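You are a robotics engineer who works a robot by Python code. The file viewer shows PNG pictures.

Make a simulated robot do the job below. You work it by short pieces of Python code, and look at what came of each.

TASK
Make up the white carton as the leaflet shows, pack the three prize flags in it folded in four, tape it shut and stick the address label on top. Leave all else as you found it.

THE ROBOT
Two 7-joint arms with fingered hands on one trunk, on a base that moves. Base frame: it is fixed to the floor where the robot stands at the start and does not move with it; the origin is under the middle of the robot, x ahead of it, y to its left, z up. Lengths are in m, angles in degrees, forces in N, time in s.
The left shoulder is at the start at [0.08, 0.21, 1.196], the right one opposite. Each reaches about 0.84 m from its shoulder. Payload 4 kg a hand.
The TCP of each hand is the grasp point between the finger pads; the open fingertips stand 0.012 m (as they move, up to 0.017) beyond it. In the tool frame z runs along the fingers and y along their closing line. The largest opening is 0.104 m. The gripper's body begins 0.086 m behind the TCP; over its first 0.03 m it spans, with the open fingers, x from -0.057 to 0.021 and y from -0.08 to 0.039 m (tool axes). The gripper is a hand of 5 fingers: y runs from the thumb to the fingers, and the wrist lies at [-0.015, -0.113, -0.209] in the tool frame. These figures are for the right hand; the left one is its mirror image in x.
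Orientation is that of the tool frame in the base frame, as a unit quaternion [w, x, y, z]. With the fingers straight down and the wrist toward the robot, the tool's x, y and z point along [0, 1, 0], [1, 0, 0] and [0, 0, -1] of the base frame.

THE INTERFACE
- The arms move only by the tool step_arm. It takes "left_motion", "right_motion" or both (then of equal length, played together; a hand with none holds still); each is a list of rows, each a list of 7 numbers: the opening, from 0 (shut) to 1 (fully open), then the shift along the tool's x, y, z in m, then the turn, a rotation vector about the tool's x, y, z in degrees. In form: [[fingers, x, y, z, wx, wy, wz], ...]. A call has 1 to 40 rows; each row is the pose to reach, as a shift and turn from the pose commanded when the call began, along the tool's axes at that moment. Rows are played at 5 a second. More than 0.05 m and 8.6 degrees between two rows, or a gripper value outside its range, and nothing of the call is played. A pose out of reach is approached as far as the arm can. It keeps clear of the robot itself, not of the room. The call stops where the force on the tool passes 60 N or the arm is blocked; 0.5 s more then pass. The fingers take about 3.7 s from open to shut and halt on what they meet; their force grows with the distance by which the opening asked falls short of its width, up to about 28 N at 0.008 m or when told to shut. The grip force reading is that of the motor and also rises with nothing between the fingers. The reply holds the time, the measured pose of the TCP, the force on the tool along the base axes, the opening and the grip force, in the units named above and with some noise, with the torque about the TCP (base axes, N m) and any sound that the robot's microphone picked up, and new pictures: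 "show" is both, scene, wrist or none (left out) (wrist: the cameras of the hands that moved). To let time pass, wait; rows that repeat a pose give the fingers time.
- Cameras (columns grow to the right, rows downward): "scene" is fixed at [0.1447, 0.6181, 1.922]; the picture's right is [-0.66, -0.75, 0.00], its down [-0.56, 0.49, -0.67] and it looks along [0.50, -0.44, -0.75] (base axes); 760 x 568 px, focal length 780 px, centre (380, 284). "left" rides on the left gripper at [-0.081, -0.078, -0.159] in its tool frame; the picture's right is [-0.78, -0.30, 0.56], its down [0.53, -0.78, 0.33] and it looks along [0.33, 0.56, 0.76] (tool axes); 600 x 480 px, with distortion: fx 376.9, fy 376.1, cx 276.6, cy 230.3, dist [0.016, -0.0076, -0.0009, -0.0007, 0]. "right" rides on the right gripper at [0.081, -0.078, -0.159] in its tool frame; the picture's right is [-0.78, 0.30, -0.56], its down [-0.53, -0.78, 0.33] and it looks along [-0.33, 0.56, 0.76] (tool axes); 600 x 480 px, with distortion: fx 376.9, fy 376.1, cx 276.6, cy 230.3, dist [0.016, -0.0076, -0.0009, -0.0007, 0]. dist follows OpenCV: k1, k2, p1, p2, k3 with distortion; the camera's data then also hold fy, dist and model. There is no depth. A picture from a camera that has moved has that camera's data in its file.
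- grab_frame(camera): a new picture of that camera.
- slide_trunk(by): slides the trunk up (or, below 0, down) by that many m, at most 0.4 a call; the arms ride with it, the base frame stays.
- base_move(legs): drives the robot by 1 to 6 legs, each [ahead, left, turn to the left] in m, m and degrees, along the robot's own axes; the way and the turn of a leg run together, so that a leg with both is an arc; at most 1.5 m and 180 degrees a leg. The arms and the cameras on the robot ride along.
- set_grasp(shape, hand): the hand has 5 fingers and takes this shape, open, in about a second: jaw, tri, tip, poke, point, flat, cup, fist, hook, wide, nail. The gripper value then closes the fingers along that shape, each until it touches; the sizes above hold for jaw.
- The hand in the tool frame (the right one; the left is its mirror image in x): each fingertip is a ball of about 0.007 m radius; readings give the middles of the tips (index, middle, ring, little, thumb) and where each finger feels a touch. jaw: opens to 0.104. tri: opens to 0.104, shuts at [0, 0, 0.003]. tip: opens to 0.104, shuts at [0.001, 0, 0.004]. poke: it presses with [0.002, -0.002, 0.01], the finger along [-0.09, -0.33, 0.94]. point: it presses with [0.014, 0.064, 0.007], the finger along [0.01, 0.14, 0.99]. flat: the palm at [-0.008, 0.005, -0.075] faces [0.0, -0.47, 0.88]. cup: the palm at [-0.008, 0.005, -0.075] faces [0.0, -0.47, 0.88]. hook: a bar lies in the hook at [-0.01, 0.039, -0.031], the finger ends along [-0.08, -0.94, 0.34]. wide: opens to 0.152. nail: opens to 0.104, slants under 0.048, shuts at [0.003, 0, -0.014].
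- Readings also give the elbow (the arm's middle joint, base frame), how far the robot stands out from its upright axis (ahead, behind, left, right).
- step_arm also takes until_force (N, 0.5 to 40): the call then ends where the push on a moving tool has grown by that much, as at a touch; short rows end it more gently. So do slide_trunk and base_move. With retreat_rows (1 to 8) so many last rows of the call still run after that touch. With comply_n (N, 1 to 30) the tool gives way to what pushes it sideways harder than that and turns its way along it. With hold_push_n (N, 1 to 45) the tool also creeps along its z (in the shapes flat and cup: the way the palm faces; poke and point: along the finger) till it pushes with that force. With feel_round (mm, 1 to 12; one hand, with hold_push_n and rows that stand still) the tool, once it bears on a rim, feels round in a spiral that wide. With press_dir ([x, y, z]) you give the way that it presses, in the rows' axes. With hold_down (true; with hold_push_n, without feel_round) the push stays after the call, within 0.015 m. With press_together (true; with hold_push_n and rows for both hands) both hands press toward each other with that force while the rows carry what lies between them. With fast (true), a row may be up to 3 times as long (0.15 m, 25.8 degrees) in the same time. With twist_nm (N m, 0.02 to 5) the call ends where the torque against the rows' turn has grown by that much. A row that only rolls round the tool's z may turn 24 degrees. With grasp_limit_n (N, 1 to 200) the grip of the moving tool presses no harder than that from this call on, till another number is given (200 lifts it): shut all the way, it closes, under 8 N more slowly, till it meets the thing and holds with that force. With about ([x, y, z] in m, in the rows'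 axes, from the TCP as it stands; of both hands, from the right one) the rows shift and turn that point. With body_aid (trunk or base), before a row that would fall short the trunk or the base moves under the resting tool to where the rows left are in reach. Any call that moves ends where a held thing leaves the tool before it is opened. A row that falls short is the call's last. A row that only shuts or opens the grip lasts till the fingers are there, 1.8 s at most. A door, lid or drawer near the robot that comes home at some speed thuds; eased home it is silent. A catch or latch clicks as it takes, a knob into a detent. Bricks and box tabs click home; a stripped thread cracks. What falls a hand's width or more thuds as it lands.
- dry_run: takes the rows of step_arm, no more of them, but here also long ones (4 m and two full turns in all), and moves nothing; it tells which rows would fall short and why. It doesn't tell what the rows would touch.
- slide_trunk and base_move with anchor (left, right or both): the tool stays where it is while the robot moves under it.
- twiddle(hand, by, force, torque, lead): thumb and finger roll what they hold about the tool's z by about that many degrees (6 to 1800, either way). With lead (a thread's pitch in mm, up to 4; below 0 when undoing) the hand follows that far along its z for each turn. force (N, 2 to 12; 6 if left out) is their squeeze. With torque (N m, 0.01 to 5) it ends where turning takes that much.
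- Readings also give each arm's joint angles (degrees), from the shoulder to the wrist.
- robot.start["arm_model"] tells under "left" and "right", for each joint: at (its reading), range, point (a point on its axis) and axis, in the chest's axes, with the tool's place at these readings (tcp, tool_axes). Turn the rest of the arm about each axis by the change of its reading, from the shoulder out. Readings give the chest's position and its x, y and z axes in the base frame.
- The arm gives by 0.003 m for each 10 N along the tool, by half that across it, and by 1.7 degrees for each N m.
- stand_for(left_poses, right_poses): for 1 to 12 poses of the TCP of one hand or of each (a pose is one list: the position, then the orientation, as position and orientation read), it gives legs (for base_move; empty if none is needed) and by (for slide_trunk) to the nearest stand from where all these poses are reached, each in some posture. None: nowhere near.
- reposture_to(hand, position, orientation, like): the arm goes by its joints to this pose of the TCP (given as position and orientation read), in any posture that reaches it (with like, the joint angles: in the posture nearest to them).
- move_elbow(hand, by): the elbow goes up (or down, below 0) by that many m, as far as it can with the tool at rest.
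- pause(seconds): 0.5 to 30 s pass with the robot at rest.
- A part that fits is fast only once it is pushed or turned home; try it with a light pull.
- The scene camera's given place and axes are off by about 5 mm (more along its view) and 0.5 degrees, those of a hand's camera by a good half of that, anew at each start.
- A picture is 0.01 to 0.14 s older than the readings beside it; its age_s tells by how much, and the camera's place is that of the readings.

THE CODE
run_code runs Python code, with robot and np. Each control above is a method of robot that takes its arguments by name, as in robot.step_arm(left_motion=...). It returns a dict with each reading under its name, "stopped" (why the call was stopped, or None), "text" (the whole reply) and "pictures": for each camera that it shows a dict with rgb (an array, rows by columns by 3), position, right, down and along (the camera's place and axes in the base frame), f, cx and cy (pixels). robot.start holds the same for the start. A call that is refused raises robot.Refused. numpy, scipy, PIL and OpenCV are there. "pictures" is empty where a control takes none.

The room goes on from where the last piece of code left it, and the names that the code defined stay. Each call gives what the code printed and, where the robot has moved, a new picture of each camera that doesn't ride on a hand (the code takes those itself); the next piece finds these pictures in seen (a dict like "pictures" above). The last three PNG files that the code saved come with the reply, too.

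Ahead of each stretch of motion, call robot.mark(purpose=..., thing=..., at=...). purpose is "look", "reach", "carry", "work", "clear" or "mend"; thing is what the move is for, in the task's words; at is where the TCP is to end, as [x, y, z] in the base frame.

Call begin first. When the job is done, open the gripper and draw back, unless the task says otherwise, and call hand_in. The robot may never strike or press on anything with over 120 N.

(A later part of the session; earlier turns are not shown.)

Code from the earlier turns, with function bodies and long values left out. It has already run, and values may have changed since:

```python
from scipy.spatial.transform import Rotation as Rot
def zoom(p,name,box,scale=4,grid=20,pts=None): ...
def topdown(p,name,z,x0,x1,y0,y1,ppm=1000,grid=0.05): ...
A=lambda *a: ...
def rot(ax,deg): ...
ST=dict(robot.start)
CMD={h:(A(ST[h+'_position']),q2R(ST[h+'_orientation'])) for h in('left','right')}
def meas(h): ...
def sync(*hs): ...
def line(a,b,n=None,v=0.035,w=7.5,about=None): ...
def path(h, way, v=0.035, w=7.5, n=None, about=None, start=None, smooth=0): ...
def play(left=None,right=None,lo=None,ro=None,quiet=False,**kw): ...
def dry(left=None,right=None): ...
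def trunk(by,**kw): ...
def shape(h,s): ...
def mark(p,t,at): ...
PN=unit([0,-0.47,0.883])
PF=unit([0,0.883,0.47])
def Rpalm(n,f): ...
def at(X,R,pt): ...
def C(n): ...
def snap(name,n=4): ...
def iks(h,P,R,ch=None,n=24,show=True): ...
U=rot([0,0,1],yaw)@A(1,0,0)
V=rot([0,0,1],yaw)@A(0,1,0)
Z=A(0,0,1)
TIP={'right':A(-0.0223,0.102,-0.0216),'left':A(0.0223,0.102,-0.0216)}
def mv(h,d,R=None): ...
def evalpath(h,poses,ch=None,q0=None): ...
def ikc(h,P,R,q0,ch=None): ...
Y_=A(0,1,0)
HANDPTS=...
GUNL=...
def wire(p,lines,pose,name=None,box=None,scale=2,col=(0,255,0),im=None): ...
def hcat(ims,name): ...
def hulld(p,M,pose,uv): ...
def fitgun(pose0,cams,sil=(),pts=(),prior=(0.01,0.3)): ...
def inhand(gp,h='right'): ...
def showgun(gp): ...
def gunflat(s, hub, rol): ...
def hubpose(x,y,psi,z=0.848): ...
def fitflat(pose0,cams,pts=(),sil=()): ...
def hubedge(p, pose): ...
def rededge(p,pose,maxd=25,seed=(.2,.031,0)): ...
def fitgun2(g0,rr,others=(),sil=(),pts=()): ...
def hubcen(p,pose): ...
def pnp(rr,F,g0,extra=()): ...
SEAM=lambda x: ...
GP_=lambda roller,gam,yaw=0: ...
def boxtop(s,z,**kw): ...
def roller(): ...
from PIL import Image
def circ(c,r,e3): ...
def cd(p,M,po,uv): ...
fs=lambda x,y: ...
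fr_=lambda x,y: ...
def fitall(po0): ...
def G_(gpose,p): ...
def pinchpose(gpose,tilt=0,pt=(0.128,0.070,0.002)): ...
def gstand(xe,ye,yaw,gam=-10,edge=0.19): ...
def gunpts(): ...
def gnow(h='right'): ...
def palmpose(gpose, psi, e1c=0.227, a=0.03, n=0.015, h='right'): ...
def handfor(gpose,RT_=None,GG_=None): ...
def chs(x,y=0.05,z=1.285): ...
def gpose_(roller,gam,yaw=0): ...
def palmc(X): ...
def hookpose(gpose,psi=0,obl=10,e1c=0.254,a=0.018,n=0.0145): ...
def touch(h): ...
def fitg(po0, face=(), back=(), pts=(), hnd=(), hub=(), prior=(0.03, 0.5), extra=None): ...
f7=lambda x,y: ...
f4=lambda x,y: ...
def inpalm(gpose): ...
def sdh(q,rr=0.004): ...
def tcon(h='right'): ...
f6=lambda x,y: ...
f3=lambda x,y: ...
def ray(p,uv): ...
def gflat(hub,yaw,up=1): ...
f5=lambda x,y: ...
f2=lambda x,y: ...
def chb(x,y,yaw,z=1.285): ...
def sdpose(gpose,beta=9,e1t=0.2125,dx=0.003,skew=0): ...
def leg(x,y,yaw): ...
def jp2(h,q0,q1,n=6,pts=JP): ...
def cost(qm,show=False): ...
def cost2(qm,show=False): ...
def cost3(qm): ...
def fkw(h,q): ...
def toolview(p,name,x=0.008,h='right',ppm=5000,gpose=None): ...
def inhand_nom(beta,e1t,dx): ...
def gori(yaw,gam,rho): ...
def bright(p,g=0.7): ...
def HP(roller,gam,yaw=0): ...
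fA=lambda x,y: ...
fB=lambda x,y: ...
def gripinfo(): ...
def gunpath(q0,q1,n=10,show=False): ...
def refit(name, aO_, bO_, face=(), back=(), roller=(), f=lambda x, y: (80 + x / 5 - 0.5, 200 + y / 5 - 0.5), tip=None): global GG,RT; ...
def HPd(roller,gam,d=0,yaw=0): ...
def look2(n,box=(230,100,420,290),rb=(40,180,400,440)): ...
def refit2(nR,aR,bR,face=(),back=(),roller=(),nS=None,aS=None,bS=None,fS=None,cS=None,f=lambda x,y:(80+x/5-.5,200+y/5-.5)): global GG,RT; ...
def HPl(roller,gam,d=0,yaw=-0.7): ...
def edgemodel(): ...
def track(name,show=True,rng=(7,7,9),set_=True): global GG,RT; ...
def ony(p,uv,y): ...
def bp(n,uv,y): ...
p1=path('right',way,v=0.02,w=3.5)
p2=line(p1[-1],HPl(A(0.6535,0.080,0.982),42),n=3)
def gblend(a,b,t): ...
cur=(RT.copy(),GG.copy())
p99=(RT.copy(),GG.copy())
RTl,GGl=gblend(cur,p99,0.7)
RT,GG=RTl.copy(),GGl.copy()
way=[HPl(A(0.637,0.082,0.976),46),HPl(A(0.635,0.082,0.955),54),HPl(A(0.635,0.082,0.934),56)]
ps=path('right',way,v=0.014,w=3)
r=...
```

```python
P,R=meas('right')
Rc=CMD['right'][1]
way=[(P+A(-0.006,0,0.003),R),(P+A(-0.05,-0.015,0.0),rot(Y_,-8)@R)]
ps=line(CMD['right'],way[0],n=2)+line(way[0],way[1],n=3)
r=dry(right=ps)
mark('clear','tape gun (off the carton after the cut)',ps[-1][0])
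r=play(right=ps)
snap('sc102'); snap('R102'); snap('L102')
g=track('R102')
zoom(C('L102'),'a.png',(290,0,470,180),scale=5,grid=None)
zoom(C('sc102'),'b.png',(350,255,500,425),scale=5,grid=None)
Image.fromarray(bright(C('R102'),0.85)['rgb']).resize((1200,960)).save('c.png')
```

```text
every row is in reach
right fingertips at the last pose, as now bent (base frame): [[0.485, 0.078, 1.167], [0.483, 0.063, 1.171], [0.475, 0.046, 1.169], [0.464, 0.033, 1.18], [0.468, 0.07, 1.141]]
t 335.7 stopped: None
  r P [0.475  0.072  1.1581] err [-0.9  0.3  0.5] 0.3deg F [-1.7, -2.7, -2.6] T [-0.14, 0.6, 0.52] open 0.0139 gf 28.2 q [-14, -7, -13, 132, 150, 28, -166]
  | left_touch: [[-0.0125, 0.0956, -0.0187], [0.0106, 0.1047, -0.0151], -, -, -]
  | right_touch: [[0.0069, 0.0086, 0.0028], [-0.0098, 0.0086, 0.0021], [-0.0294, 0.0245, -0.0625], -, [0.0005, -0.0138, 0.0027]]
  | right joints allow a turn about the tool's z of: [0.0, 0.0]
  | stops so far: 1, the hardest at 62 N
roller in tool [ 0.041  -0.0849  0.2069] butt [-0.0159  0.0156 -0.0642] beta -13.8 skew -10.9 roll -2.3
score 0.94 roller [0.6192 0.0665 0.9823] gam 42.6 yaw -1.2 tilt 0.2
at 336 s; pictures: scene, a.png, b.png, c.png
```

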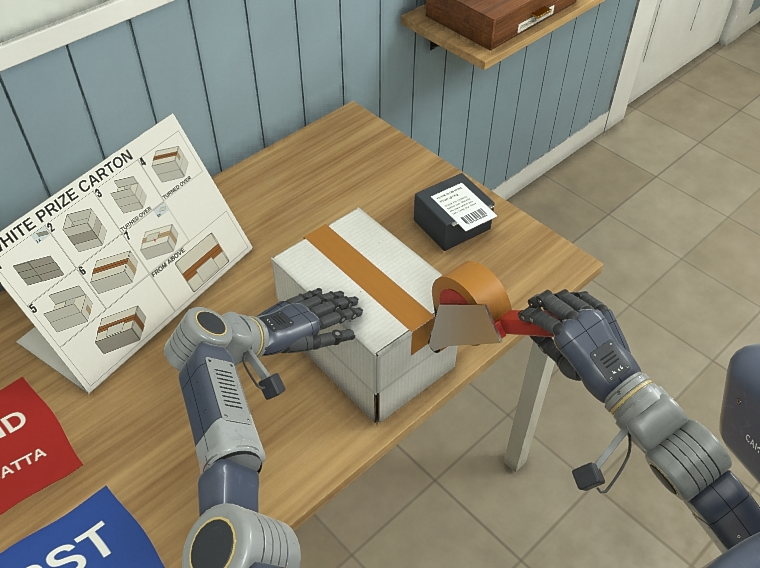

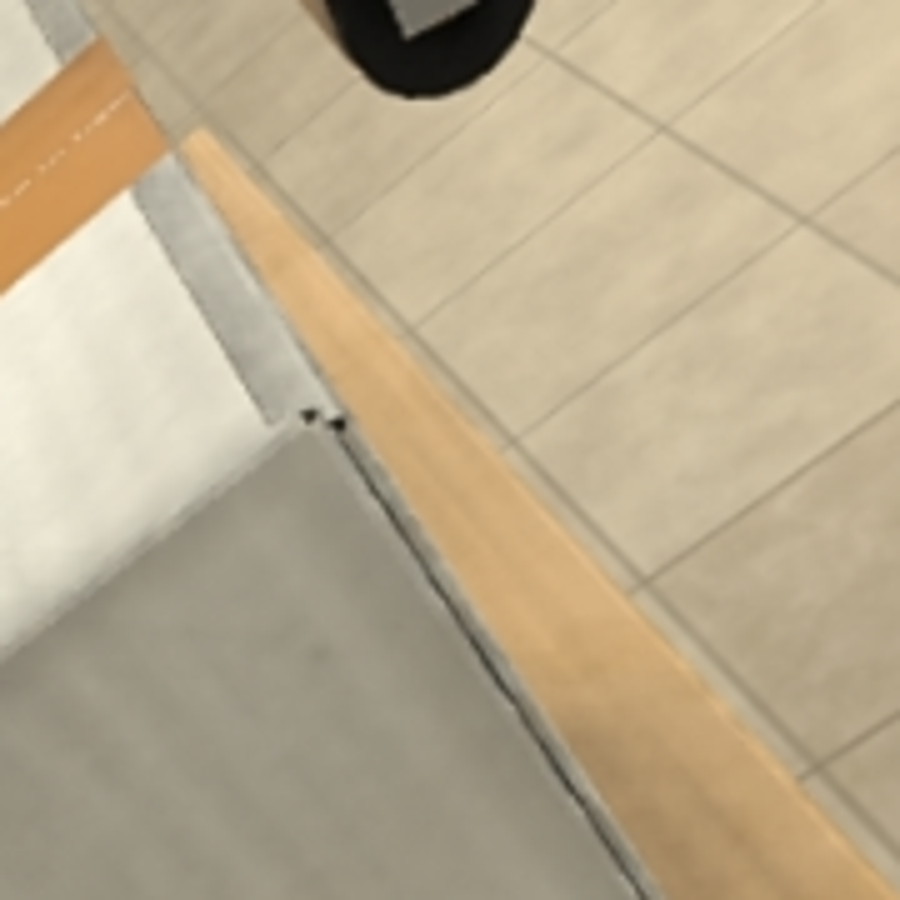

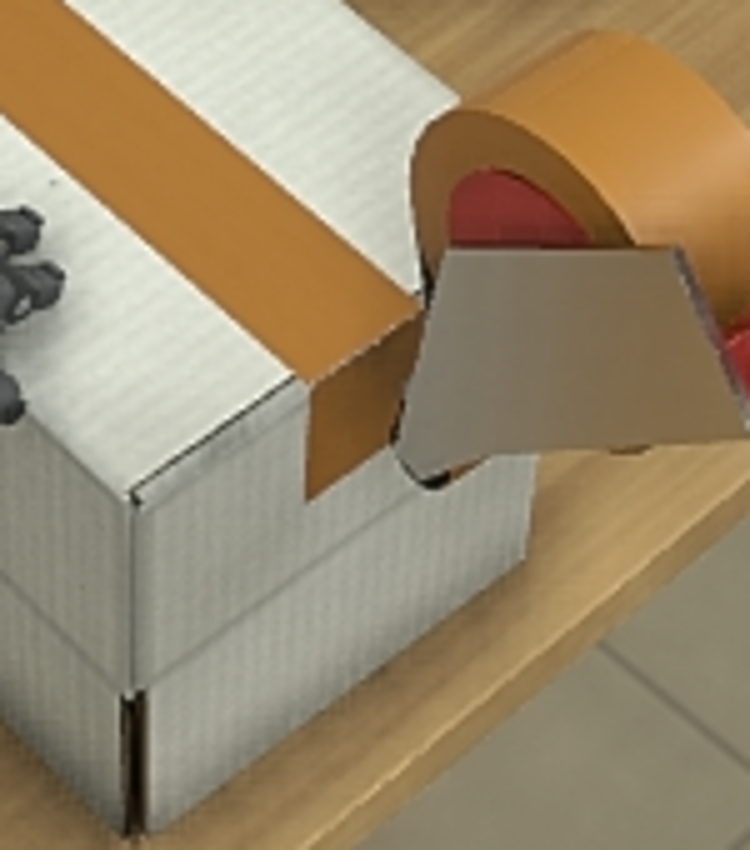

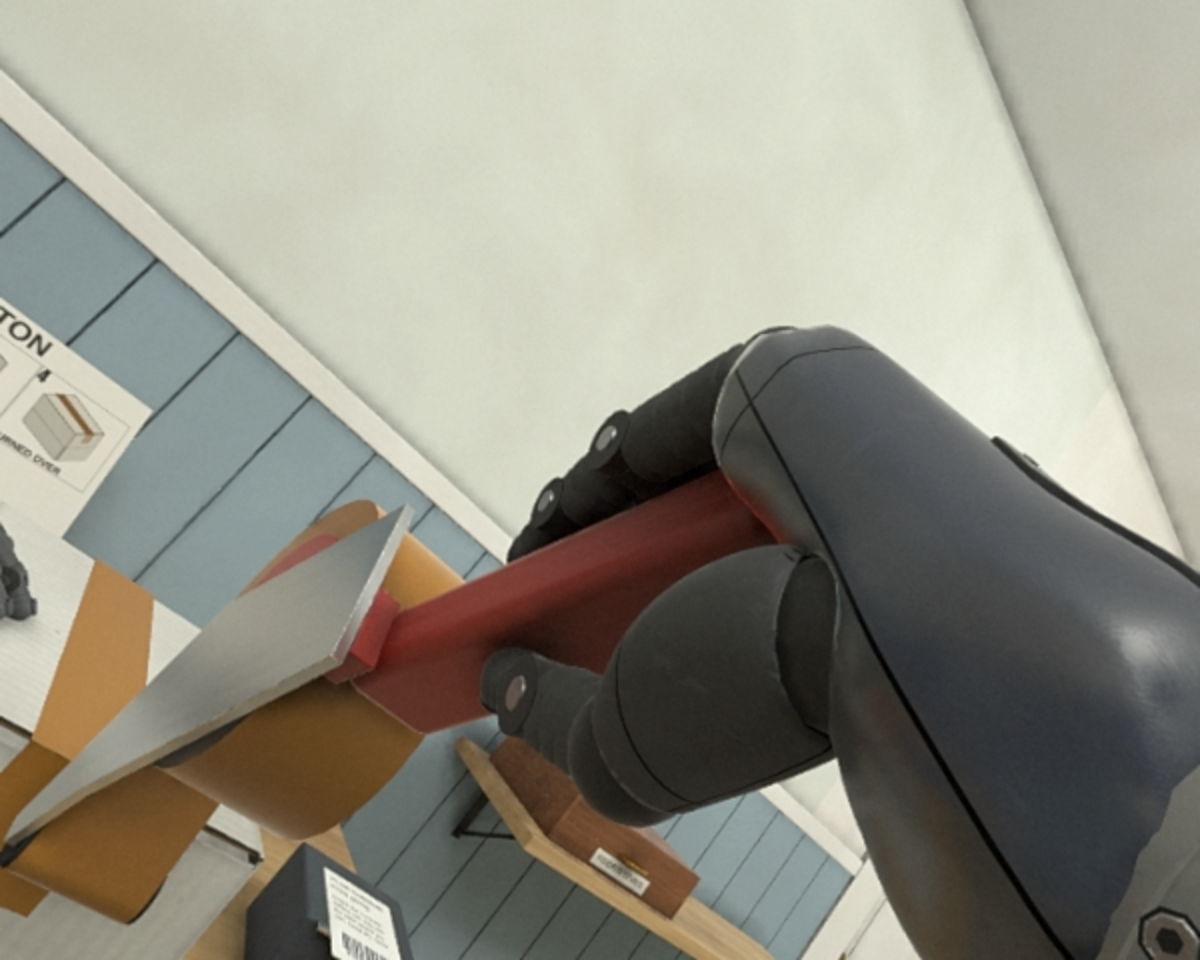

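```python
GP=gstand(0.629,-0.15,1,-8.5,0.186)
hp=handfor(GP);print(hp[0],GP[0])
cur=gnow()
gw=[gpose_(A(0.62,-0.06,0.99),28,0),gpose_(A(0.72,-0.145,1.07),5,1),(GP[0]+A(0,0,0.27),GP[1])]
for z in (1.05,1.0,0.97):
    ch=chb(0.0572-0.004,0.285,-19.6,z)
    print('z',z);q,e,a,el=ikc('right',*hp,A(0,20,-20,80,40,60,-40),ch);print(q.round(0),e,el.round(2))
    q,e,a,el=ikc('left',*meas('left'),A(ST['left_joint angles']),ch);print(q.round(0),e,el.round(2))
ps=path('right',[handfor(g) for g in gw],smooth=0.6)
mm,ee,els,qs=evalpath('right',ps);print(mm,ee);print(qs[::2].round(0));print(els[::2].round(2))
r=dry(right=ps)
```

```text
[ 0.5886 -0.1476  0.8097] [ 0.816  -0.1467  0.8115]
z 1.05
[  9.  44. -35.   2.  25. 104.  12.] 0.0024839915709572 [ 0.23 -0.04  0.82]
[ 29.  88. -59.  37. 109. -81. -61.] 2.172960502255052e-06 [0.49 0.52 1.03]
z 1.0
[ 20.  36. -37.  29.  18.  89.   8.] 1.5597678263303097e-05 [ 0.18 -0.05  0.75]
[ 27.  95. -58.  32. 110. -85. -59.] 2.173390892298239e-06 [0.5  0.51 1.01]
z 0.97
[ 23.  34. -37.  39.  16.  81.   8.] 9.4644954541365e-06 [ 0.17 -0.05  0.71]
[ 25.  99. -58.  28. 111. -88. -59.] 3.0813236926522395e-06 [0.5 0.5 1. ]
9.760207710654896 6.250143997067546e-05
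[[ -36.  -14.   16.  131.  154.   17. -162.]
 [ -33.  -22.   29.  124.  145.   -8. -140.]
 [ -21.  -12.   33.  108.  146.  -33. -137.]
 [ -15.    8.   38.   83.  146.  -57. -140.]
 [ -13.   26.   44.   53.  142.  -78. -149.]]
[[-0.03  0.04  0.98]
 [-0.07  0.04  0.99]
 [-0.02  0.07  0.98]
 [ 0.08  0.07  0.97]
 [ 0.18  0.06  0.99]]
every row is in reach
right fingertips at the last pose, as now bent (base frame): [[0.588, -0.141, 1.095], [0.585, -0.156, 1.094], [0.581, -0.173, 1.087], [0.566, -0.187, 1.087], [0.598, -0.148, 1.065]]
at 336 s; pictures: scene
```

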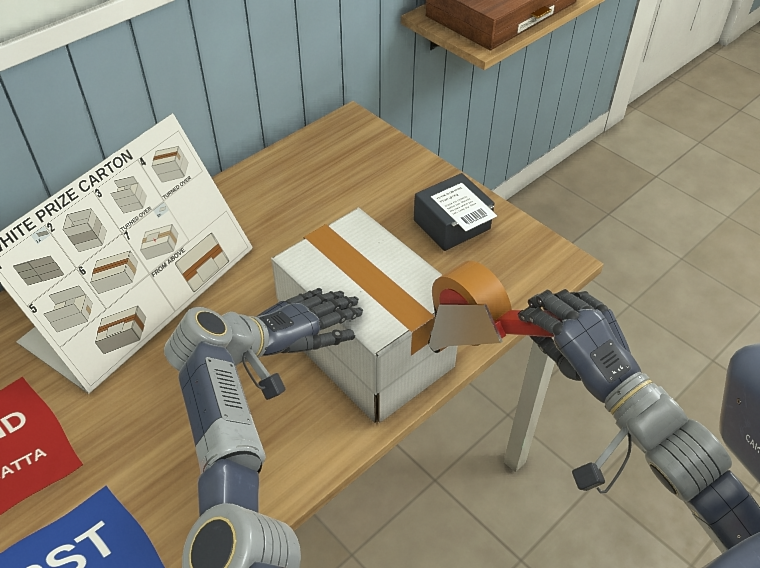

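```python
gw=[gpose_(A(0.625,-0.06,0.995),28,0),gpose_(A(0.72,-0.14,1.06),5,1),(GP[0]+A(-0.003,0,0.29),GP[1])]
ps=path('right',[handfor(g) for g in gw],smooth=0.8,w=6)
r=dry(right=ps)
mark('carry','tape gun (to park at the table edge)',hp[0])
r=play(right=ps)
cl=CMD['left']
r=trunk(-0.265,anchor='left');CMD['left']=cl
snap('sc103');snap('R103');g=track('R103')
Image.fromarray(bright(C('R103'),0.85)['rgb']).resize((900,720)).save('a.png')
```

```text
every row is in reach
right fingertips at the last pose, as now bent (base frame): [[0.585, -0.141, 1.115], [0.582, -0.156, 1.114], [0.578, -0.173, 1.107], [0.563, -0.187, 1.107], [0.595, -0.148, 1.085]]
t 339.1 stopped: None
  r P [ 0.5853 -0.1475  1.1009] err [-0.3  0.1  1.2] 0.2deg F [-4.1, -6.2, -4.0] T [-1.01, 1.08, 0.63] open 0.0136 gf 28.1 q [-14, 37, 57, 40, 130, -87, -151]
  | left_touch: [-, [0.0109, 0.1041, -0.0151], -, -, -]
  | right_touch: [[0.0075, 0.0083, 0.0032], [-0.0106, 0.0095, 0.0025], [-0.0301, 0.0236, -0.0618], -, [-0.0006, -0.0142, 0.0031]]
  | right joints allow a turn about the tool's z of: [140.0, -40.0]
  | stops so far: 1, the hardest at 62 N
t 343.7 stopped: None
  l P [0.7408 0.2322 0.9532] err [0. 0. 0.] 0.0deg F [0.4, -1.9, 12.7] T [-0.95, -0.38, 0.18] open 0.096 gf 0.1 q [28, 94, -59, 34, 111, -84, -58]
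  r P [ 0.5863 -0.1468  0.8363] err [0. 0. 0.] 0.0deg F [-4.0, -7.1, -1.5] T [-1.04, 1.2, 0.79] open 0.0139 gf 28.2 q [-13, 37, 55, 39, 131, -87, -151]
  | left_touch: [[-0.0125, 0.0936, -0.0176], [0.0112, 0.1048, -0.015], -, -, -]
  | right_touch: [[0.0028, 0.0102, 0.0027], [-0.0093, 0.0094, 0.0017], [-0.0285, 0.0232, -0.0628], -, [0.0017, -0.013, 0.0029]]
  | stops so far: 1, the hardest at 62 N
[0.0581, 0.2853, 0.9996]
roller in tool [ 0.0237 -0.0495  0.2104] butt [-0.0113  0.0094 -0.0762] beta -5.4 skew -6.7 roll -1.8
score 0.66 roller [ 0.8001 -0.1607  0.8735] gam -17.6 yaw -3.3 tilt -1.0
at 344 s; pictures: scene, a.png
```

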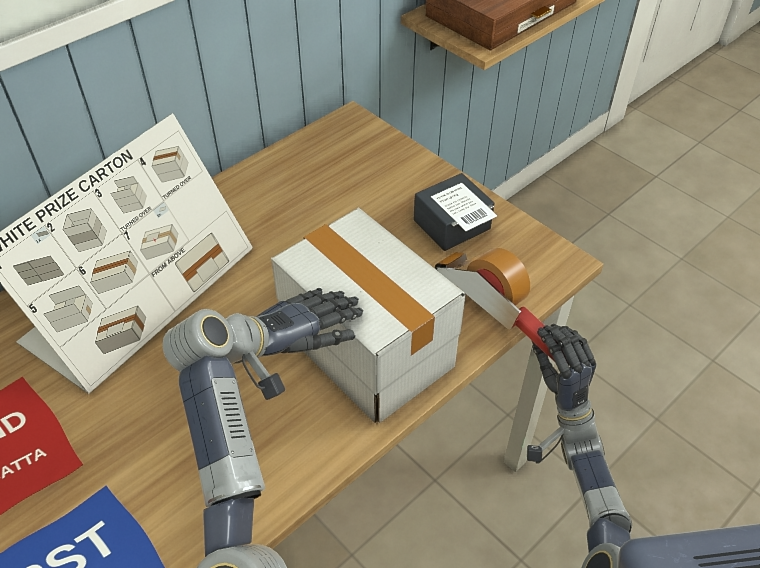

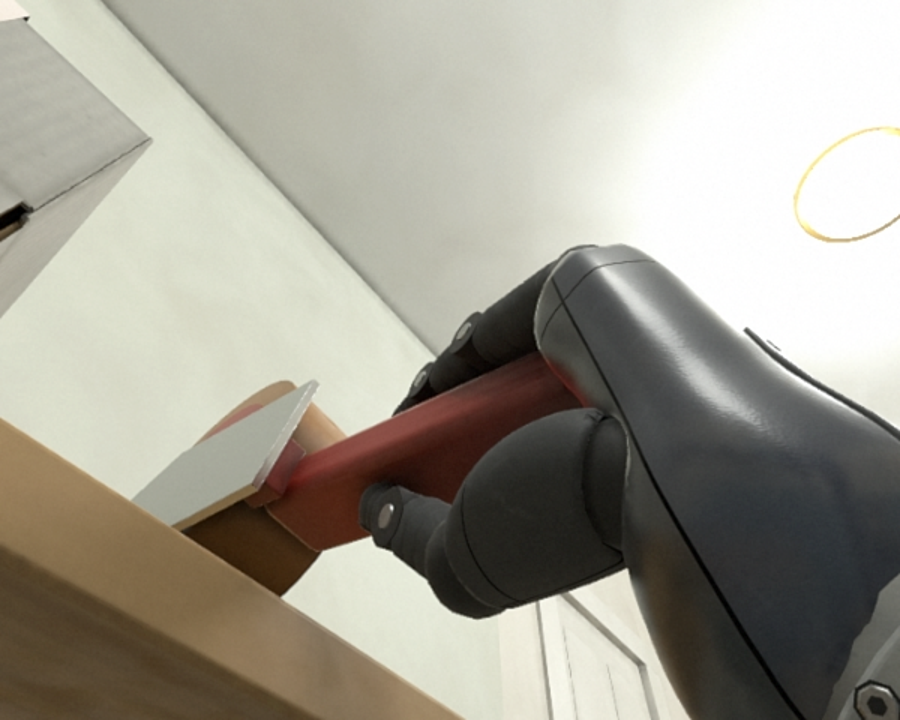

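```python
RT,GG=hp[1].T@(GP[0]-hp[0]),hp[1].T@GP[1]
g=gnow();print(g[0])
i1=wire(bright(C('R103'),0.85),GUNL,g,box=(40,180,400,440),scale=2.5);i2=wire(C('sc103'),GUNL,g,box=(410,220,610,400),scale=4)
hcat([i1,i2],'a.png')
```

```text
[ 0.8137 -0.1461  0.8393]
at 344 s; pictures: a.png
```

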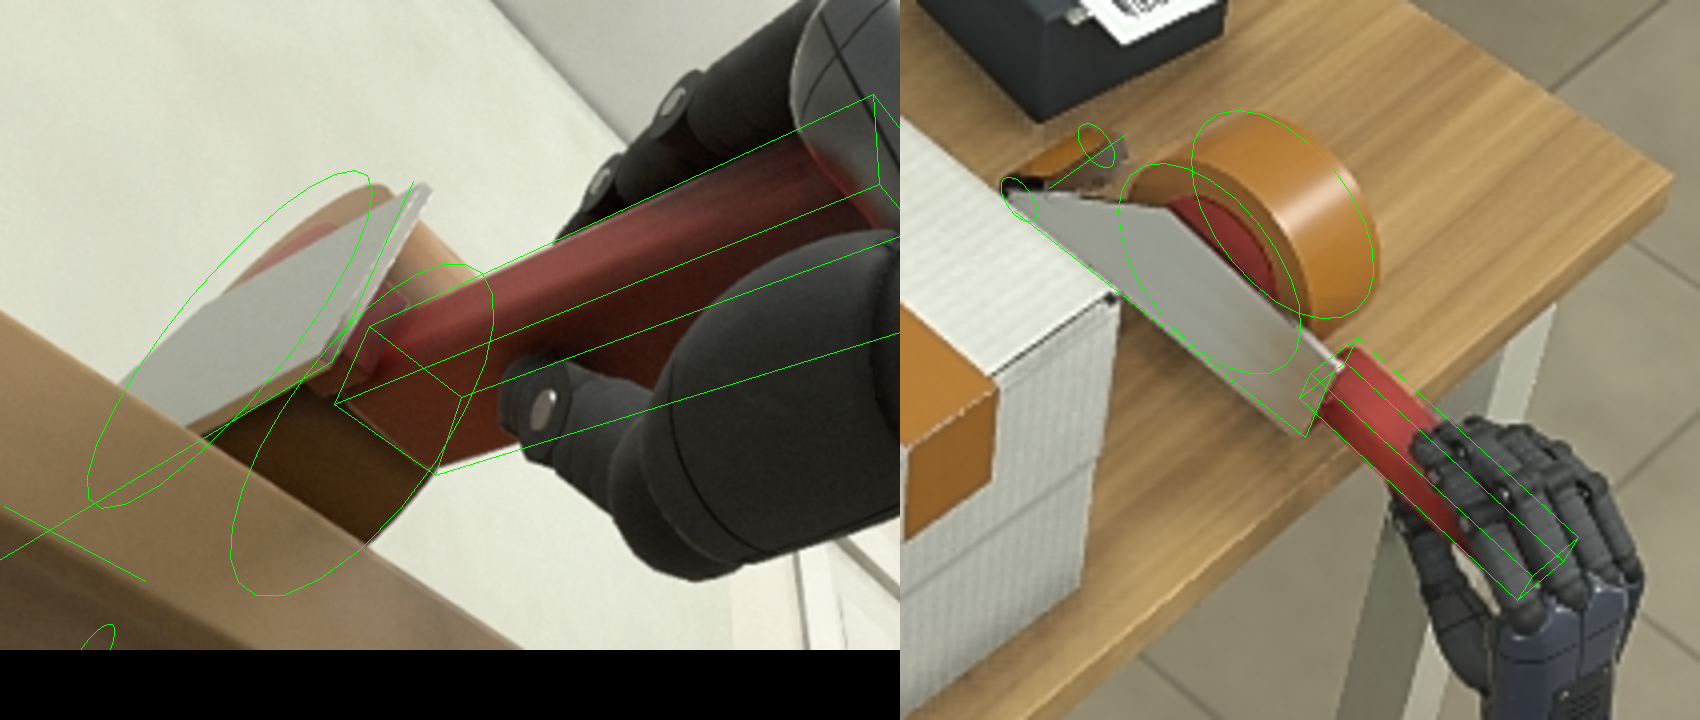

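```python
P,R=CMD['right']
R2=rot(GP[1][:,0],4)@R
tg=(A(hp[0][0]+0.001,P[1],hp[0][2]-0.006),R2)
ps=line(CMD['right'],(tg[0]+A(0,0,0.012),R2),n=2)+line((tg[0]+A(0,0,0.012),R2),tg,n=3)
print((R2@R.T@GP[1][:,1]).round(3))
r=play(right=ps+[ps[-1]],until_force=7)
snap('sc104');snap('R104');g=gnow();print(g[0])
i1=wire(bright(C('R104'),0.85),GUNL,g,box=(40,180,400,440),scale=2.5);i2=wire(C('sc104'),GUNL,g,box=(410,220,610,400),scale=4)
hcat([i1,i2],'a.png')
```

```text
[-0.149  0.067  0.987]
t 345.9 stopped: stopped in row 6 (right hand): the force on the tool changed by as much as was asked; the commanded pose now lies on the row's line, as far along as the tool got
  r P [ 0.5899 -0.1484  0.8087] err [ 0.3 -1.6  5. ] 1.0deg F [-3.4, -5.3, -0.1] T [-0.94, 1.13, 0.36] open 0.0136 gf 27.9 q [-3, 41, 52, 23, 126, -98, -159]
  | left_touch: [-, [0.0096, 0.0994, -0.0096], -, -, -]
  | right_touch: [[0.0078, 0.0096, 0.0034], [-0.0103, 0.0104, 0.0018], [-0.03, 0.0239, -0.0621], -, [0.0, -0.0136, 0.0034]]
  | right joints allow a turn about the tool's z of: [140.0, -20.0]
  | stops so far: 1, the hardest at 62 N
  | stopped in row 6 (right hand): the force on the tool changed by as much as was asked; the commanded pose now lies on the row's line, as far along as the tool got
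[ 0.8172 -0.1499  0.8162]
at 346 s; pictures: scene, a.png
```

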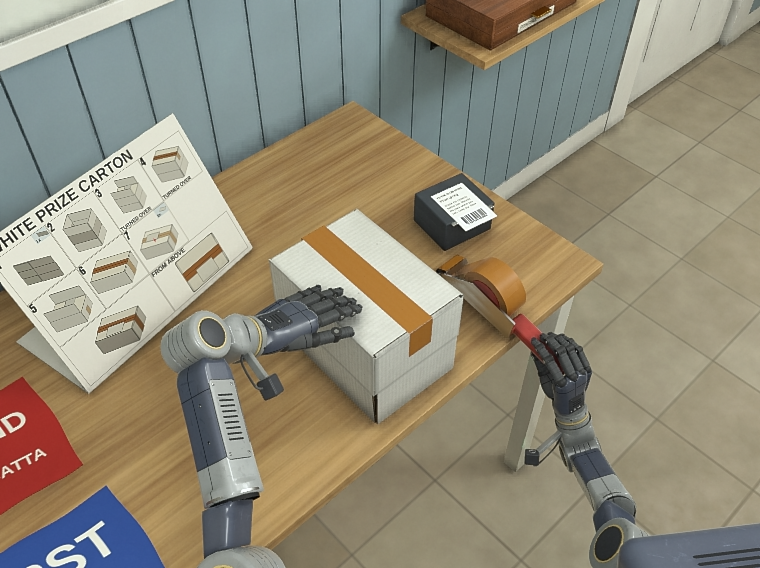

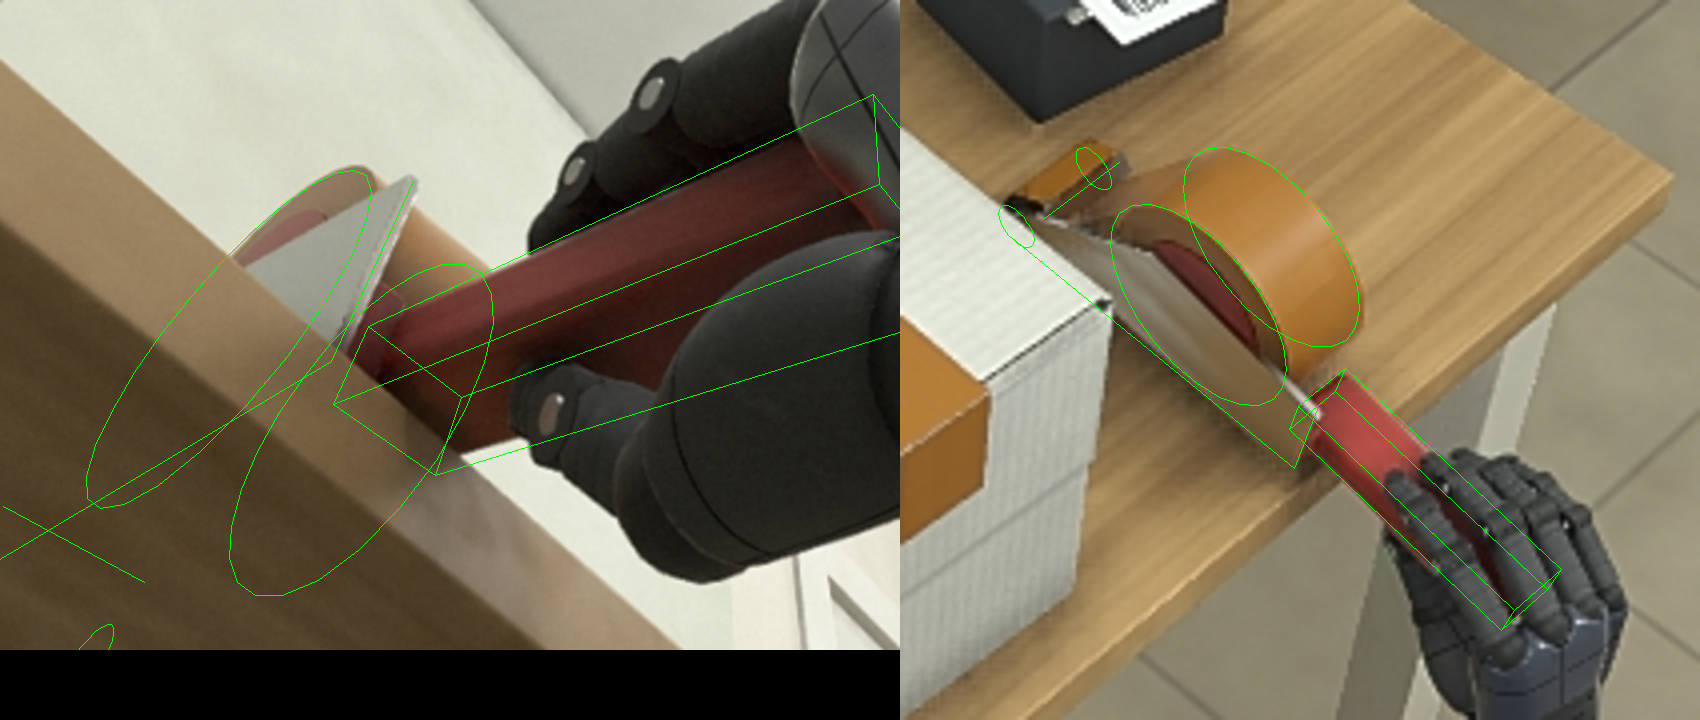

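```python
print(ST['left_ft_force'],meas('left')[0],ST['chest position'])
sync()
P,R=CMD['right'];e1=GP[1][:,0]
rp=[(P,R)]*1+line((P,R),(P+e1*0.012,R),n=1)+line((P+e1*0.012,R),(P+e1*0.115+A(0,0,0.002),R),n=4)
ro=[0.42]+[0.5]*5
Pl,Rl=CMD['left']
lp=line((Pl,Rl),(Pl+A(-0.02,0.05,0.06),Rl),n=6)
r=dry(left=lp,right=rp)
mark('clear','tape gun (parked)',rp[-1][0])
r=play(left=lp,right=rp,ro=ro)
snap('sc105');snap('R105')
Image.fromarray(bright(C('R105'),0.85)['rgb']).resize((900,720)).save('a.png')
```

```text
[-0.6, -4.1, 6.6] [0.7421 0.2304 0.9577] [0.0583, 0.285, 0.9995]
every row is in reach
left fingertips at the last pose, as now bent (base frame): [[0.713, 0.193, 1.061], [0.735, 0.187, 1.053], [0.758, 0.193, 1.062], [0.779, 0.217, 1.07], [0.684, 0.236, 1.073]]
right fingertips at the last pose, as now bent (base frame): [[0.476, -0.141, 0.809], [0.47, -0.158, 0.809], [0.466, -0.175, 0.803], [0.452, -0.189, 0.803], [0.484, -0.153, 0.78]]
t 347.8 stopped: None
  l P [0.7223 0.2804 1.0136] err [ 0.2  0.  -4.1] 1.7deg F [-0.8, -2.6, 0.7] T [0.21, -0.15, 0.07] open 0.096 gf 0.1 q [34, 99, -54, 36, 112, -92, -55]
  r P [ 0.4756 -0.1497  0.7943] err [-0.6  0.7  0.6] 0.6deg F [-4.6, -5.0, 2.1] T [-0.75, 0.88, 0.43] open 0.051 gf 0.1 q [-17, 21, 60, 52, 137, -95, -145]
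  | left joints allow a turn about the tool's z of: [20.0, -40.0]
  | right joints allow a turn about the tool's z of: [130.0, -40.0]
  | stops so far: 1, the hardest at 62 N
at 348 s; pictures: scene, a.png
```

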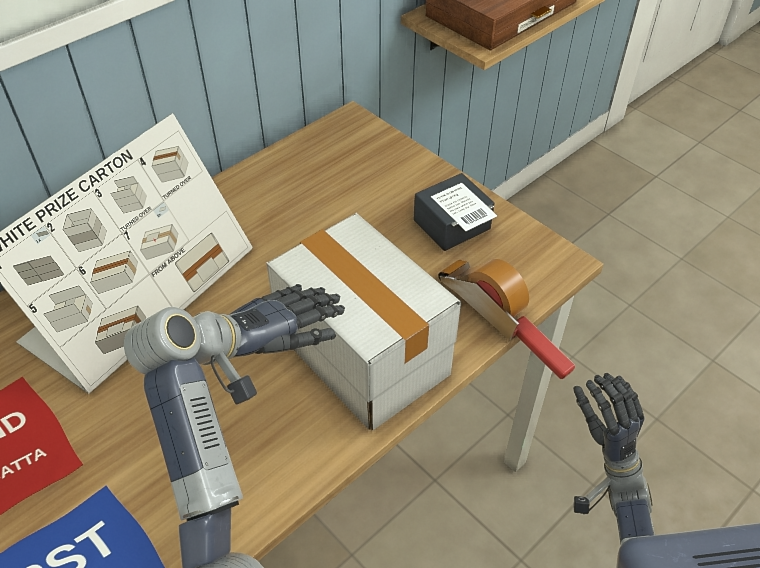

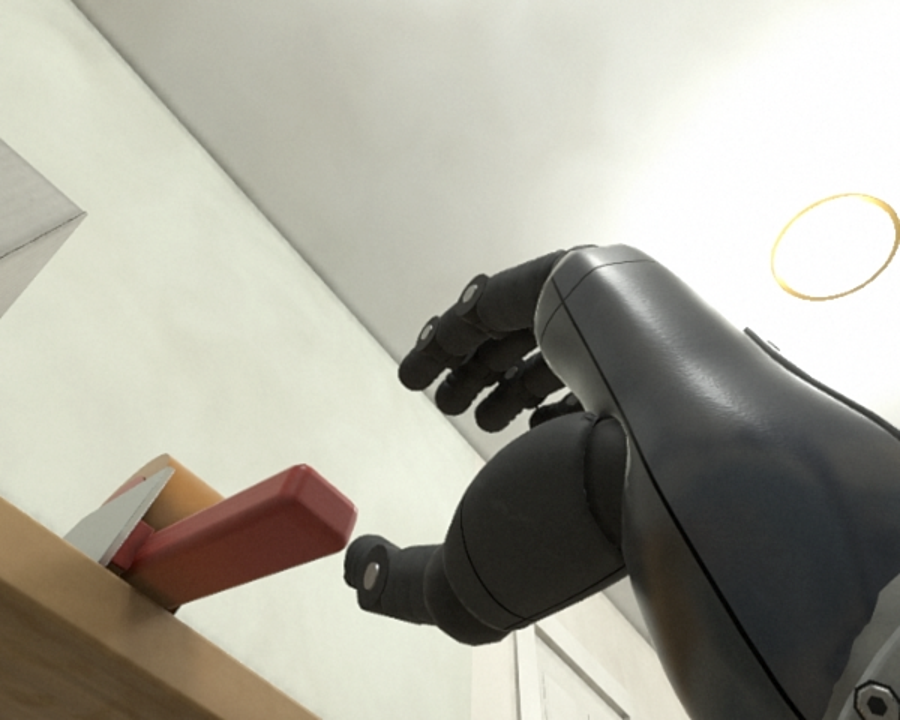

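```python
topdown(C('sc105'),'a.png',0.994,0.58,1.0,-0.1,0.3,2200,0.02)
GPARK=gstand(0.629,-0.15,1,-9.5,0.186)
i1=wire(bright(C('R105'),0.85),GUNL,GPARK,box=(0,240,300,460),scale=3);i2=wire(C('sc105'),GUNL,GPARK,box=(410,220,610,400),scale=4)
hcat([i1,i2],'b.png')
print(TIP,PF,PN,U,V)
print(HANDPTS['right'].round(3))
```

```text
{'right': array([-0.0223,  0.102 , -0.0216]), 'left': array([ 0.0223,  0.102 , -0.0216])} [0.     0.8827 0.4699] [ 0.     -0.4699  0.8827] [0.9995 0.0332 0.    ] [-0.0332  0.9995  0.    ]
[[ 0.012  0.094 -0.021]
 [-0.011  0.106 -0.019]
 [-0.033  0.097 -0.024]
 [-0.055  0.075 -0.036]
 [ 0.05   0.057 -0.046]
 [ 0.025  0.004 -0.068]
 [-0.05   0.    -0.08 ]
 [ 0.081 -0.078 -0.159]
 [-0.015 -0.113 -0.209]]
at 348 s; pictures: a.png, b.png
```

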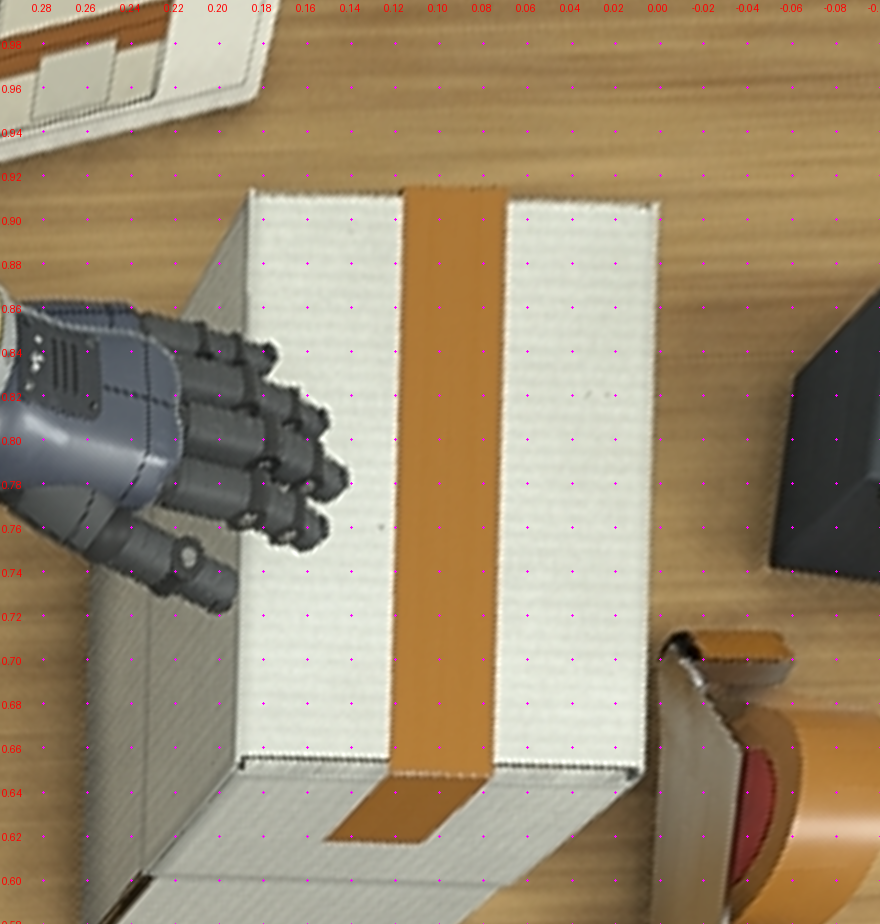

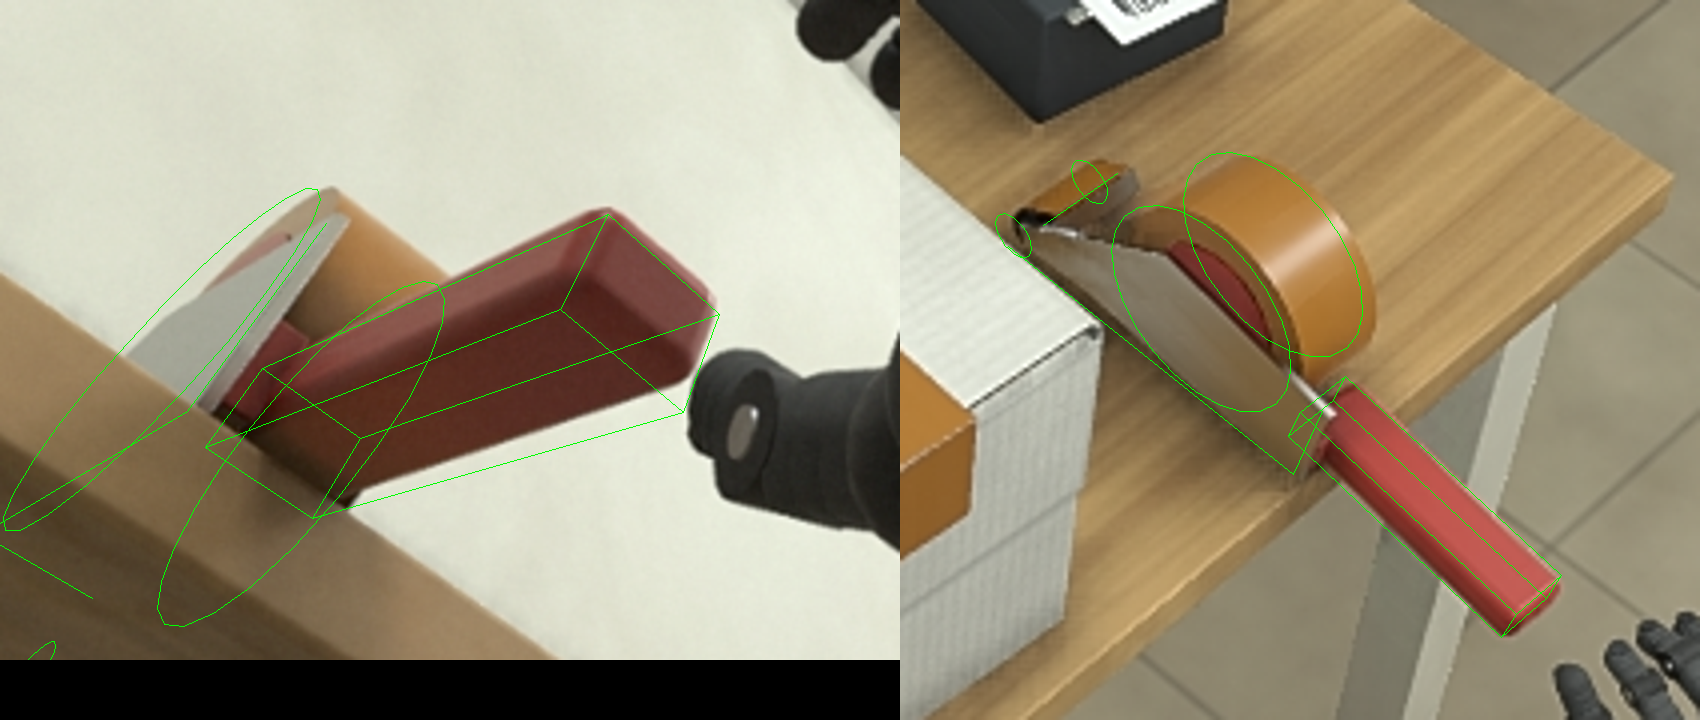

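```python
GPARK=(GPARK[0]+A(-0.003,-0.005,0),GPARK[1])
ZTB=0.7995
def Rhold(h,phi,tilt=5,yaw=0):
    # flat hand, palm inward; phi: 0 fingers down, 90 fingers ahead; tilt: fingertips inward
    sg=1 if h=='right' else -1
    f=A(np.sin(np.radians(phi)),0,-np.cos(np.radians(phi)));n=sg*Y_
    c,s=np.cos(np.radians(tilt)),np.sin(np.radians(tilt))
    return rot(Z,yaw)@Rpalm(c*n-s*f,c*f+s*n)
def holdpose(h,cen,off,phi,gap,yaw=0,tilt=5):
    # off: (along fingers, toward thumb) of the fingertips from the carton's centre
    sg=1 if h=='right' else -1
    f=A(np.sin(np.radians(phi)),0,-np.cos(np.radians(phi)));t=A(np.cos(np.radians(phi)),0,np.sin(np.radians(phi)))
    X=A(cen)+rot(Z,yaw)@(off[0]*f+off[1]*t-sg*Y_*(0.0925+0.007+gap))
    return at(X,Rhold(h,phi,tilt,yaw),TIP[h])
def quarter(h,c0,c1,a,b,off,gap,yaw0,yaw1,n=14,clear=0.014,phi0=90):
    # a: half size along x at the start, b: half height at the start
    out=[]
    for i in range(1,n+1):
        s=i/n;th=90*np.clip((s-0.04)/0.92,0,1);r_=np.radians(th)
        z=ZTB+a*np.sin(r_)+b*np.cos(r_)+clear*min(1,np.sin(np.pi*s)*3)
        xy=A(c0)[:2]*(1-s)+A(c1)[:2]*s
        out.append(holdpose(h,(xy[0],xy[1],z),off,phi0-th,gap,yaw0*(1-s)+yaw1*s))
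    return out
c0=A(0.7795,0.097,ZTB+0.097);c1=A(0.785,0.16,ZTB+0.131);c2=A(0.79,0.22,ZTB+0.097)
off1=(0.015,0.040);off2=(0.058,-0.008)
def flipall(h):
    a=[holdpose(h,c0,off1,90,0,-1.4)]+quarter(h,c0,c1,0.131,0.097,off1,0,-1.4,0)
    b=line(a[-1],holdpose(h,c1,off2,90,0.0),about=TIP[h])
    return a+b+quarter(h,c1,c2,0.097,0.131,off2,0,0,0)
for bx,bz in ((0.14,1.25),(0.2,1.2),(0.2,1.27),(0.26,1.27),(0.26,1.33)):
    ch=chb(bx,0.16,0,bz)
    for h,q0 in (('right',A(10,10,-20,90,0,20,-60)),('left',A(10,10,-20,90,0,20,-60))):
        ps=flipall(h)
        so=iks(h,*ps[0],ch,n=12,show=False)
        so=[s for s in so if abs(s[0][4])<100]
        best=None
        for s in so[:4]:
            mm,ee,els,qs=evalpath(h,ps[::3],ch,s[0])
            if best is None or (mm-ee*1000)>best[0]: best=(mm-ee*1000,mm,ee,qs[[0,5,9,-1]].round(0),els[[0,5]].round(2))
        print(bx,bz,h,None if best is None else (round(best[1]),round(best[2],4)));
        if best: print(best[3],best[4].tolist())
```

```text
0.14 1.25 right (20, np.float64(0.0))
[[ -6.   4.  14.  81.  96. -37.  -8.]
 [ -4.  72.   9.  22.  21. -87.  89.]
 [-15.  14.  14.  73.  88. -28.  -1.]
 [-12.  65.  17.  26.  15. -85.  92.]] [[0.22, -0.04, 0.95], [0.5, -0.03, 1.14]]
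0.14 1.25 left (20, np.float64(0.0))
[[ 42.  15. -71.  78. -19.   8. 123.]
 [  7.  77. -58.  22.  84. -78.  96.]
 [ 48.  35. -88.  73.  38.  10.  89.]
 [ 17.  71. -65.  29.  88. -78.  94.]] [[0.26, 0.43, 0.96], [0.51, 0.42, 1.17]]
0.2 1.2 right (14, np.float64(0.0))
[[  93.   36. -119.  101.   17.    7.  104.]
 [  23.   78.  -70.   54.   92.  -79.  115.]
 [  67.   27.  -96.   94.   17.   -3.  102.]
 [  17.   66.  -62.   57.   79.  -80.  121.]] [[0.26, -0.23, 0.96], [0.54, -0.18, 1.13]]
0.2 1.2 left (26, np.float64(0.0001))
[[  81.   14. -112.   98.   -0.   -3.  103.]
 [  19.   72.  -55.   54.   78.  -86.  114.]
 [  68.   28.  -97.   94.   30.   -3.   89.]
 [  30.   67.  -65.   59.   84.  -84.  111.]] [[0.28, 0.45, 0.91], [0.54, 0.48, 1.1]]
0.2 1.27 right (22, np.float64(0.0))
[[ 46.  -9. -31.  88.  96. -44. -15.]
 [ 10.  58. -30.  51.  53. -89. 104.]
 [ 25.   2. -31.  81. 100. -24.  -9.]
 [  0.  49. -20.  52.  43. -88. 106.]] [[0.23, -0.01, 0.98], [0.52, -0.1, 1.1]]
0.2 1.27 left (16, np.float64(0.0001))
[[-14.  -4.  -3.  85. -57.  16. 145.]
 [ -1.  55.  -4.  51.  33. -96.  98.]
 [ -0.   2.  -4.  81.  97. -26.  -8.]
 [  4.  47.  -1.  54.  31. -98.  91.]] [[0.24, 0.38, 0.97], [0.52, 0.37, 1.08]]
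0.26 1.27 right (15, np.float64(0.0))
[[ 32. -20. -13.  96.  98. -48. -18.]
 [ 14.  47. -29.  71.  50. -96. 111.]
 [ 30. -11. -30.  91.  93. -31. -10.]
 [  9.  40. -31.  71.  47. -90. 115.]] [[0.24, 0.01, 0.99], [0.54, -0.11, 1.05]]
0.26 1.27 left (22, np.float64(0.0004))
[[ 46. -25. -43.  93.  95. -36. -27.]
 [ 23.  53. -48.  71.  62. -89. 116.]
 [ 49. -14. -42.  91.  88. -37. -10.]
 [ 29.  42. -43.  72.  56. -93. 106.]] [[0.23, 0.28, 1.0], [0.55, 0.47, 1.08]]
0.26 1.33 right (0, np.float64(0.1357))
[[ -52.  -24.   35.   82.  -17.   31.  119.]
 [-107.  -27.   90.   98.   53.  -57.  111.]
 [ -94.  -23.   56.   78.   24.   21.   88.]
 [ -39.   43.   56.   64.   -4.  -93.   81.]] [[0.25, -0.15, 1.06], [0.36, -0.18, 1.06]]
0.26 1.33 left (11, np.float64(0.0001))
[[ -30.  -12.    4.   79.  -16.   24.  105.]
 [ -23.   43.   36.   67.    7. -100.   84.]
 [ -22.   -8.   14.   78.  126.  -28.  -37.]
 [  -3.   32.   12.   66.   24.  -98.   85.]] [[0.27, 0.41, 1.04], [0.52, 0.29, 1.1]]
at 348 s; pictures: none, as the robot has not moved
```

```python
pre={h:holdpose(h,c0+A(-0.01,0,0.14),off1,90,0.035,-1.4) for h in('left','right')}
mark('reach','carton (to turn it upright)',pre['right'][0])
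r=trunk(0.25)
shape('right','flat')
B1=(0.18,0.16,0)
def tobase(pose,b1,b0=None):
    # the pose that, riding with the base from b0 to b1, ends at `pose`
    b0=b0 or ST['robot x, y, heading'];Rz=rot(Z,b0[2]-b1[2])
    return A(b0[0],b0[1],0)+Rz@(pose[0]-A(b1[0],b1[1],0)),Rz@pose[1]
pl=path('left',[tobase(pre['left'],B1)]);pr=path('right',[tobase(pre['right'],B1)]);print(len(pl),len(pr))
n=max(len(pl),len(pr))
pl=path('left',[tobase(pre['left'],B1)],n=n);pr=path('right',[tobase(pre['right'],B1)],n=n)
r=dry(pl,pr)
for h,ps in(('left',pl),('right',pr)):
    mm,ee,els,qs=evalpath(h,ps[::2]+[ps[-1]]);print(h,mm,ee,qs[-1].round(0))
    W=np.array([p+HANDPTS[h]@R.T for p,R in ps]);print(W.min((0,1)).round(3),W.max((0,1)).round(3))
```

```text
t 351.4 stopped: None
  l P [0.7226 0.2804 1.2629] err [0. 0. 0.] 0.0deg F [0.2, -3.0, 0.7] T [0.31, 0.01, -0.16] open 0.096 gf 0.1 q [34, 100, -56, 36, 114, -91, -55]
  r P [ 0.4759 -0.1498  1.0446] err [0. 0. 0.] 0.0deg F [-4.3, -6.5, -1.4] T [-0.89, 0.45, 0.59] open 0.051 gf 0.1 q [-16, 21, 59, 52, 138, -95, -145]
  | stops so far: 1, the hardest at 62 N
[0.0594, 0.2852, 1.2493]
right flat [[0.011, 0.0923, -0.0192], [-0.0112, 0.1003, -0.0135], [-0.0321, 0.0912, -0.0172], [-0.0534, 0.0721, -0.0312], [0.0449, 0.0552, -0.0473]] None
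15 16
every row is in reach
left fingertips at the last pose, as now bent (base frame): [[0.647, 0.151, 1.112], [0.658, 0.145, 1.09], [0.65, 0.15, 1.067], [0.628, 0.162, 1.045], [0.607, 0.171, 1.14]]
right fingertips at the last pose, as now bent (base frame): [[0.551, -0.096, 1.11], [0.561, -0.097, 1.088], [0.552, -0.093, 1.067], [0.528, -0.09, 1.046], [0.505, -0.089, 1.144]]
left 27.431330326165238 2.166935444115944e-05 [ 57.   7. -71. 110.  41. -26.  60.]
[0.432 0.146 1.044] [0.777 0.446 1.415]
right 2.842170943040401e-14 0.00015173040449034745 [-95. -52.  73. 111. 147.   3.  -8.]
[ 0.261 -0.191  0.868] [ 0.562 -0.009  1.18 ]
at 352 s; pictures: scene
```

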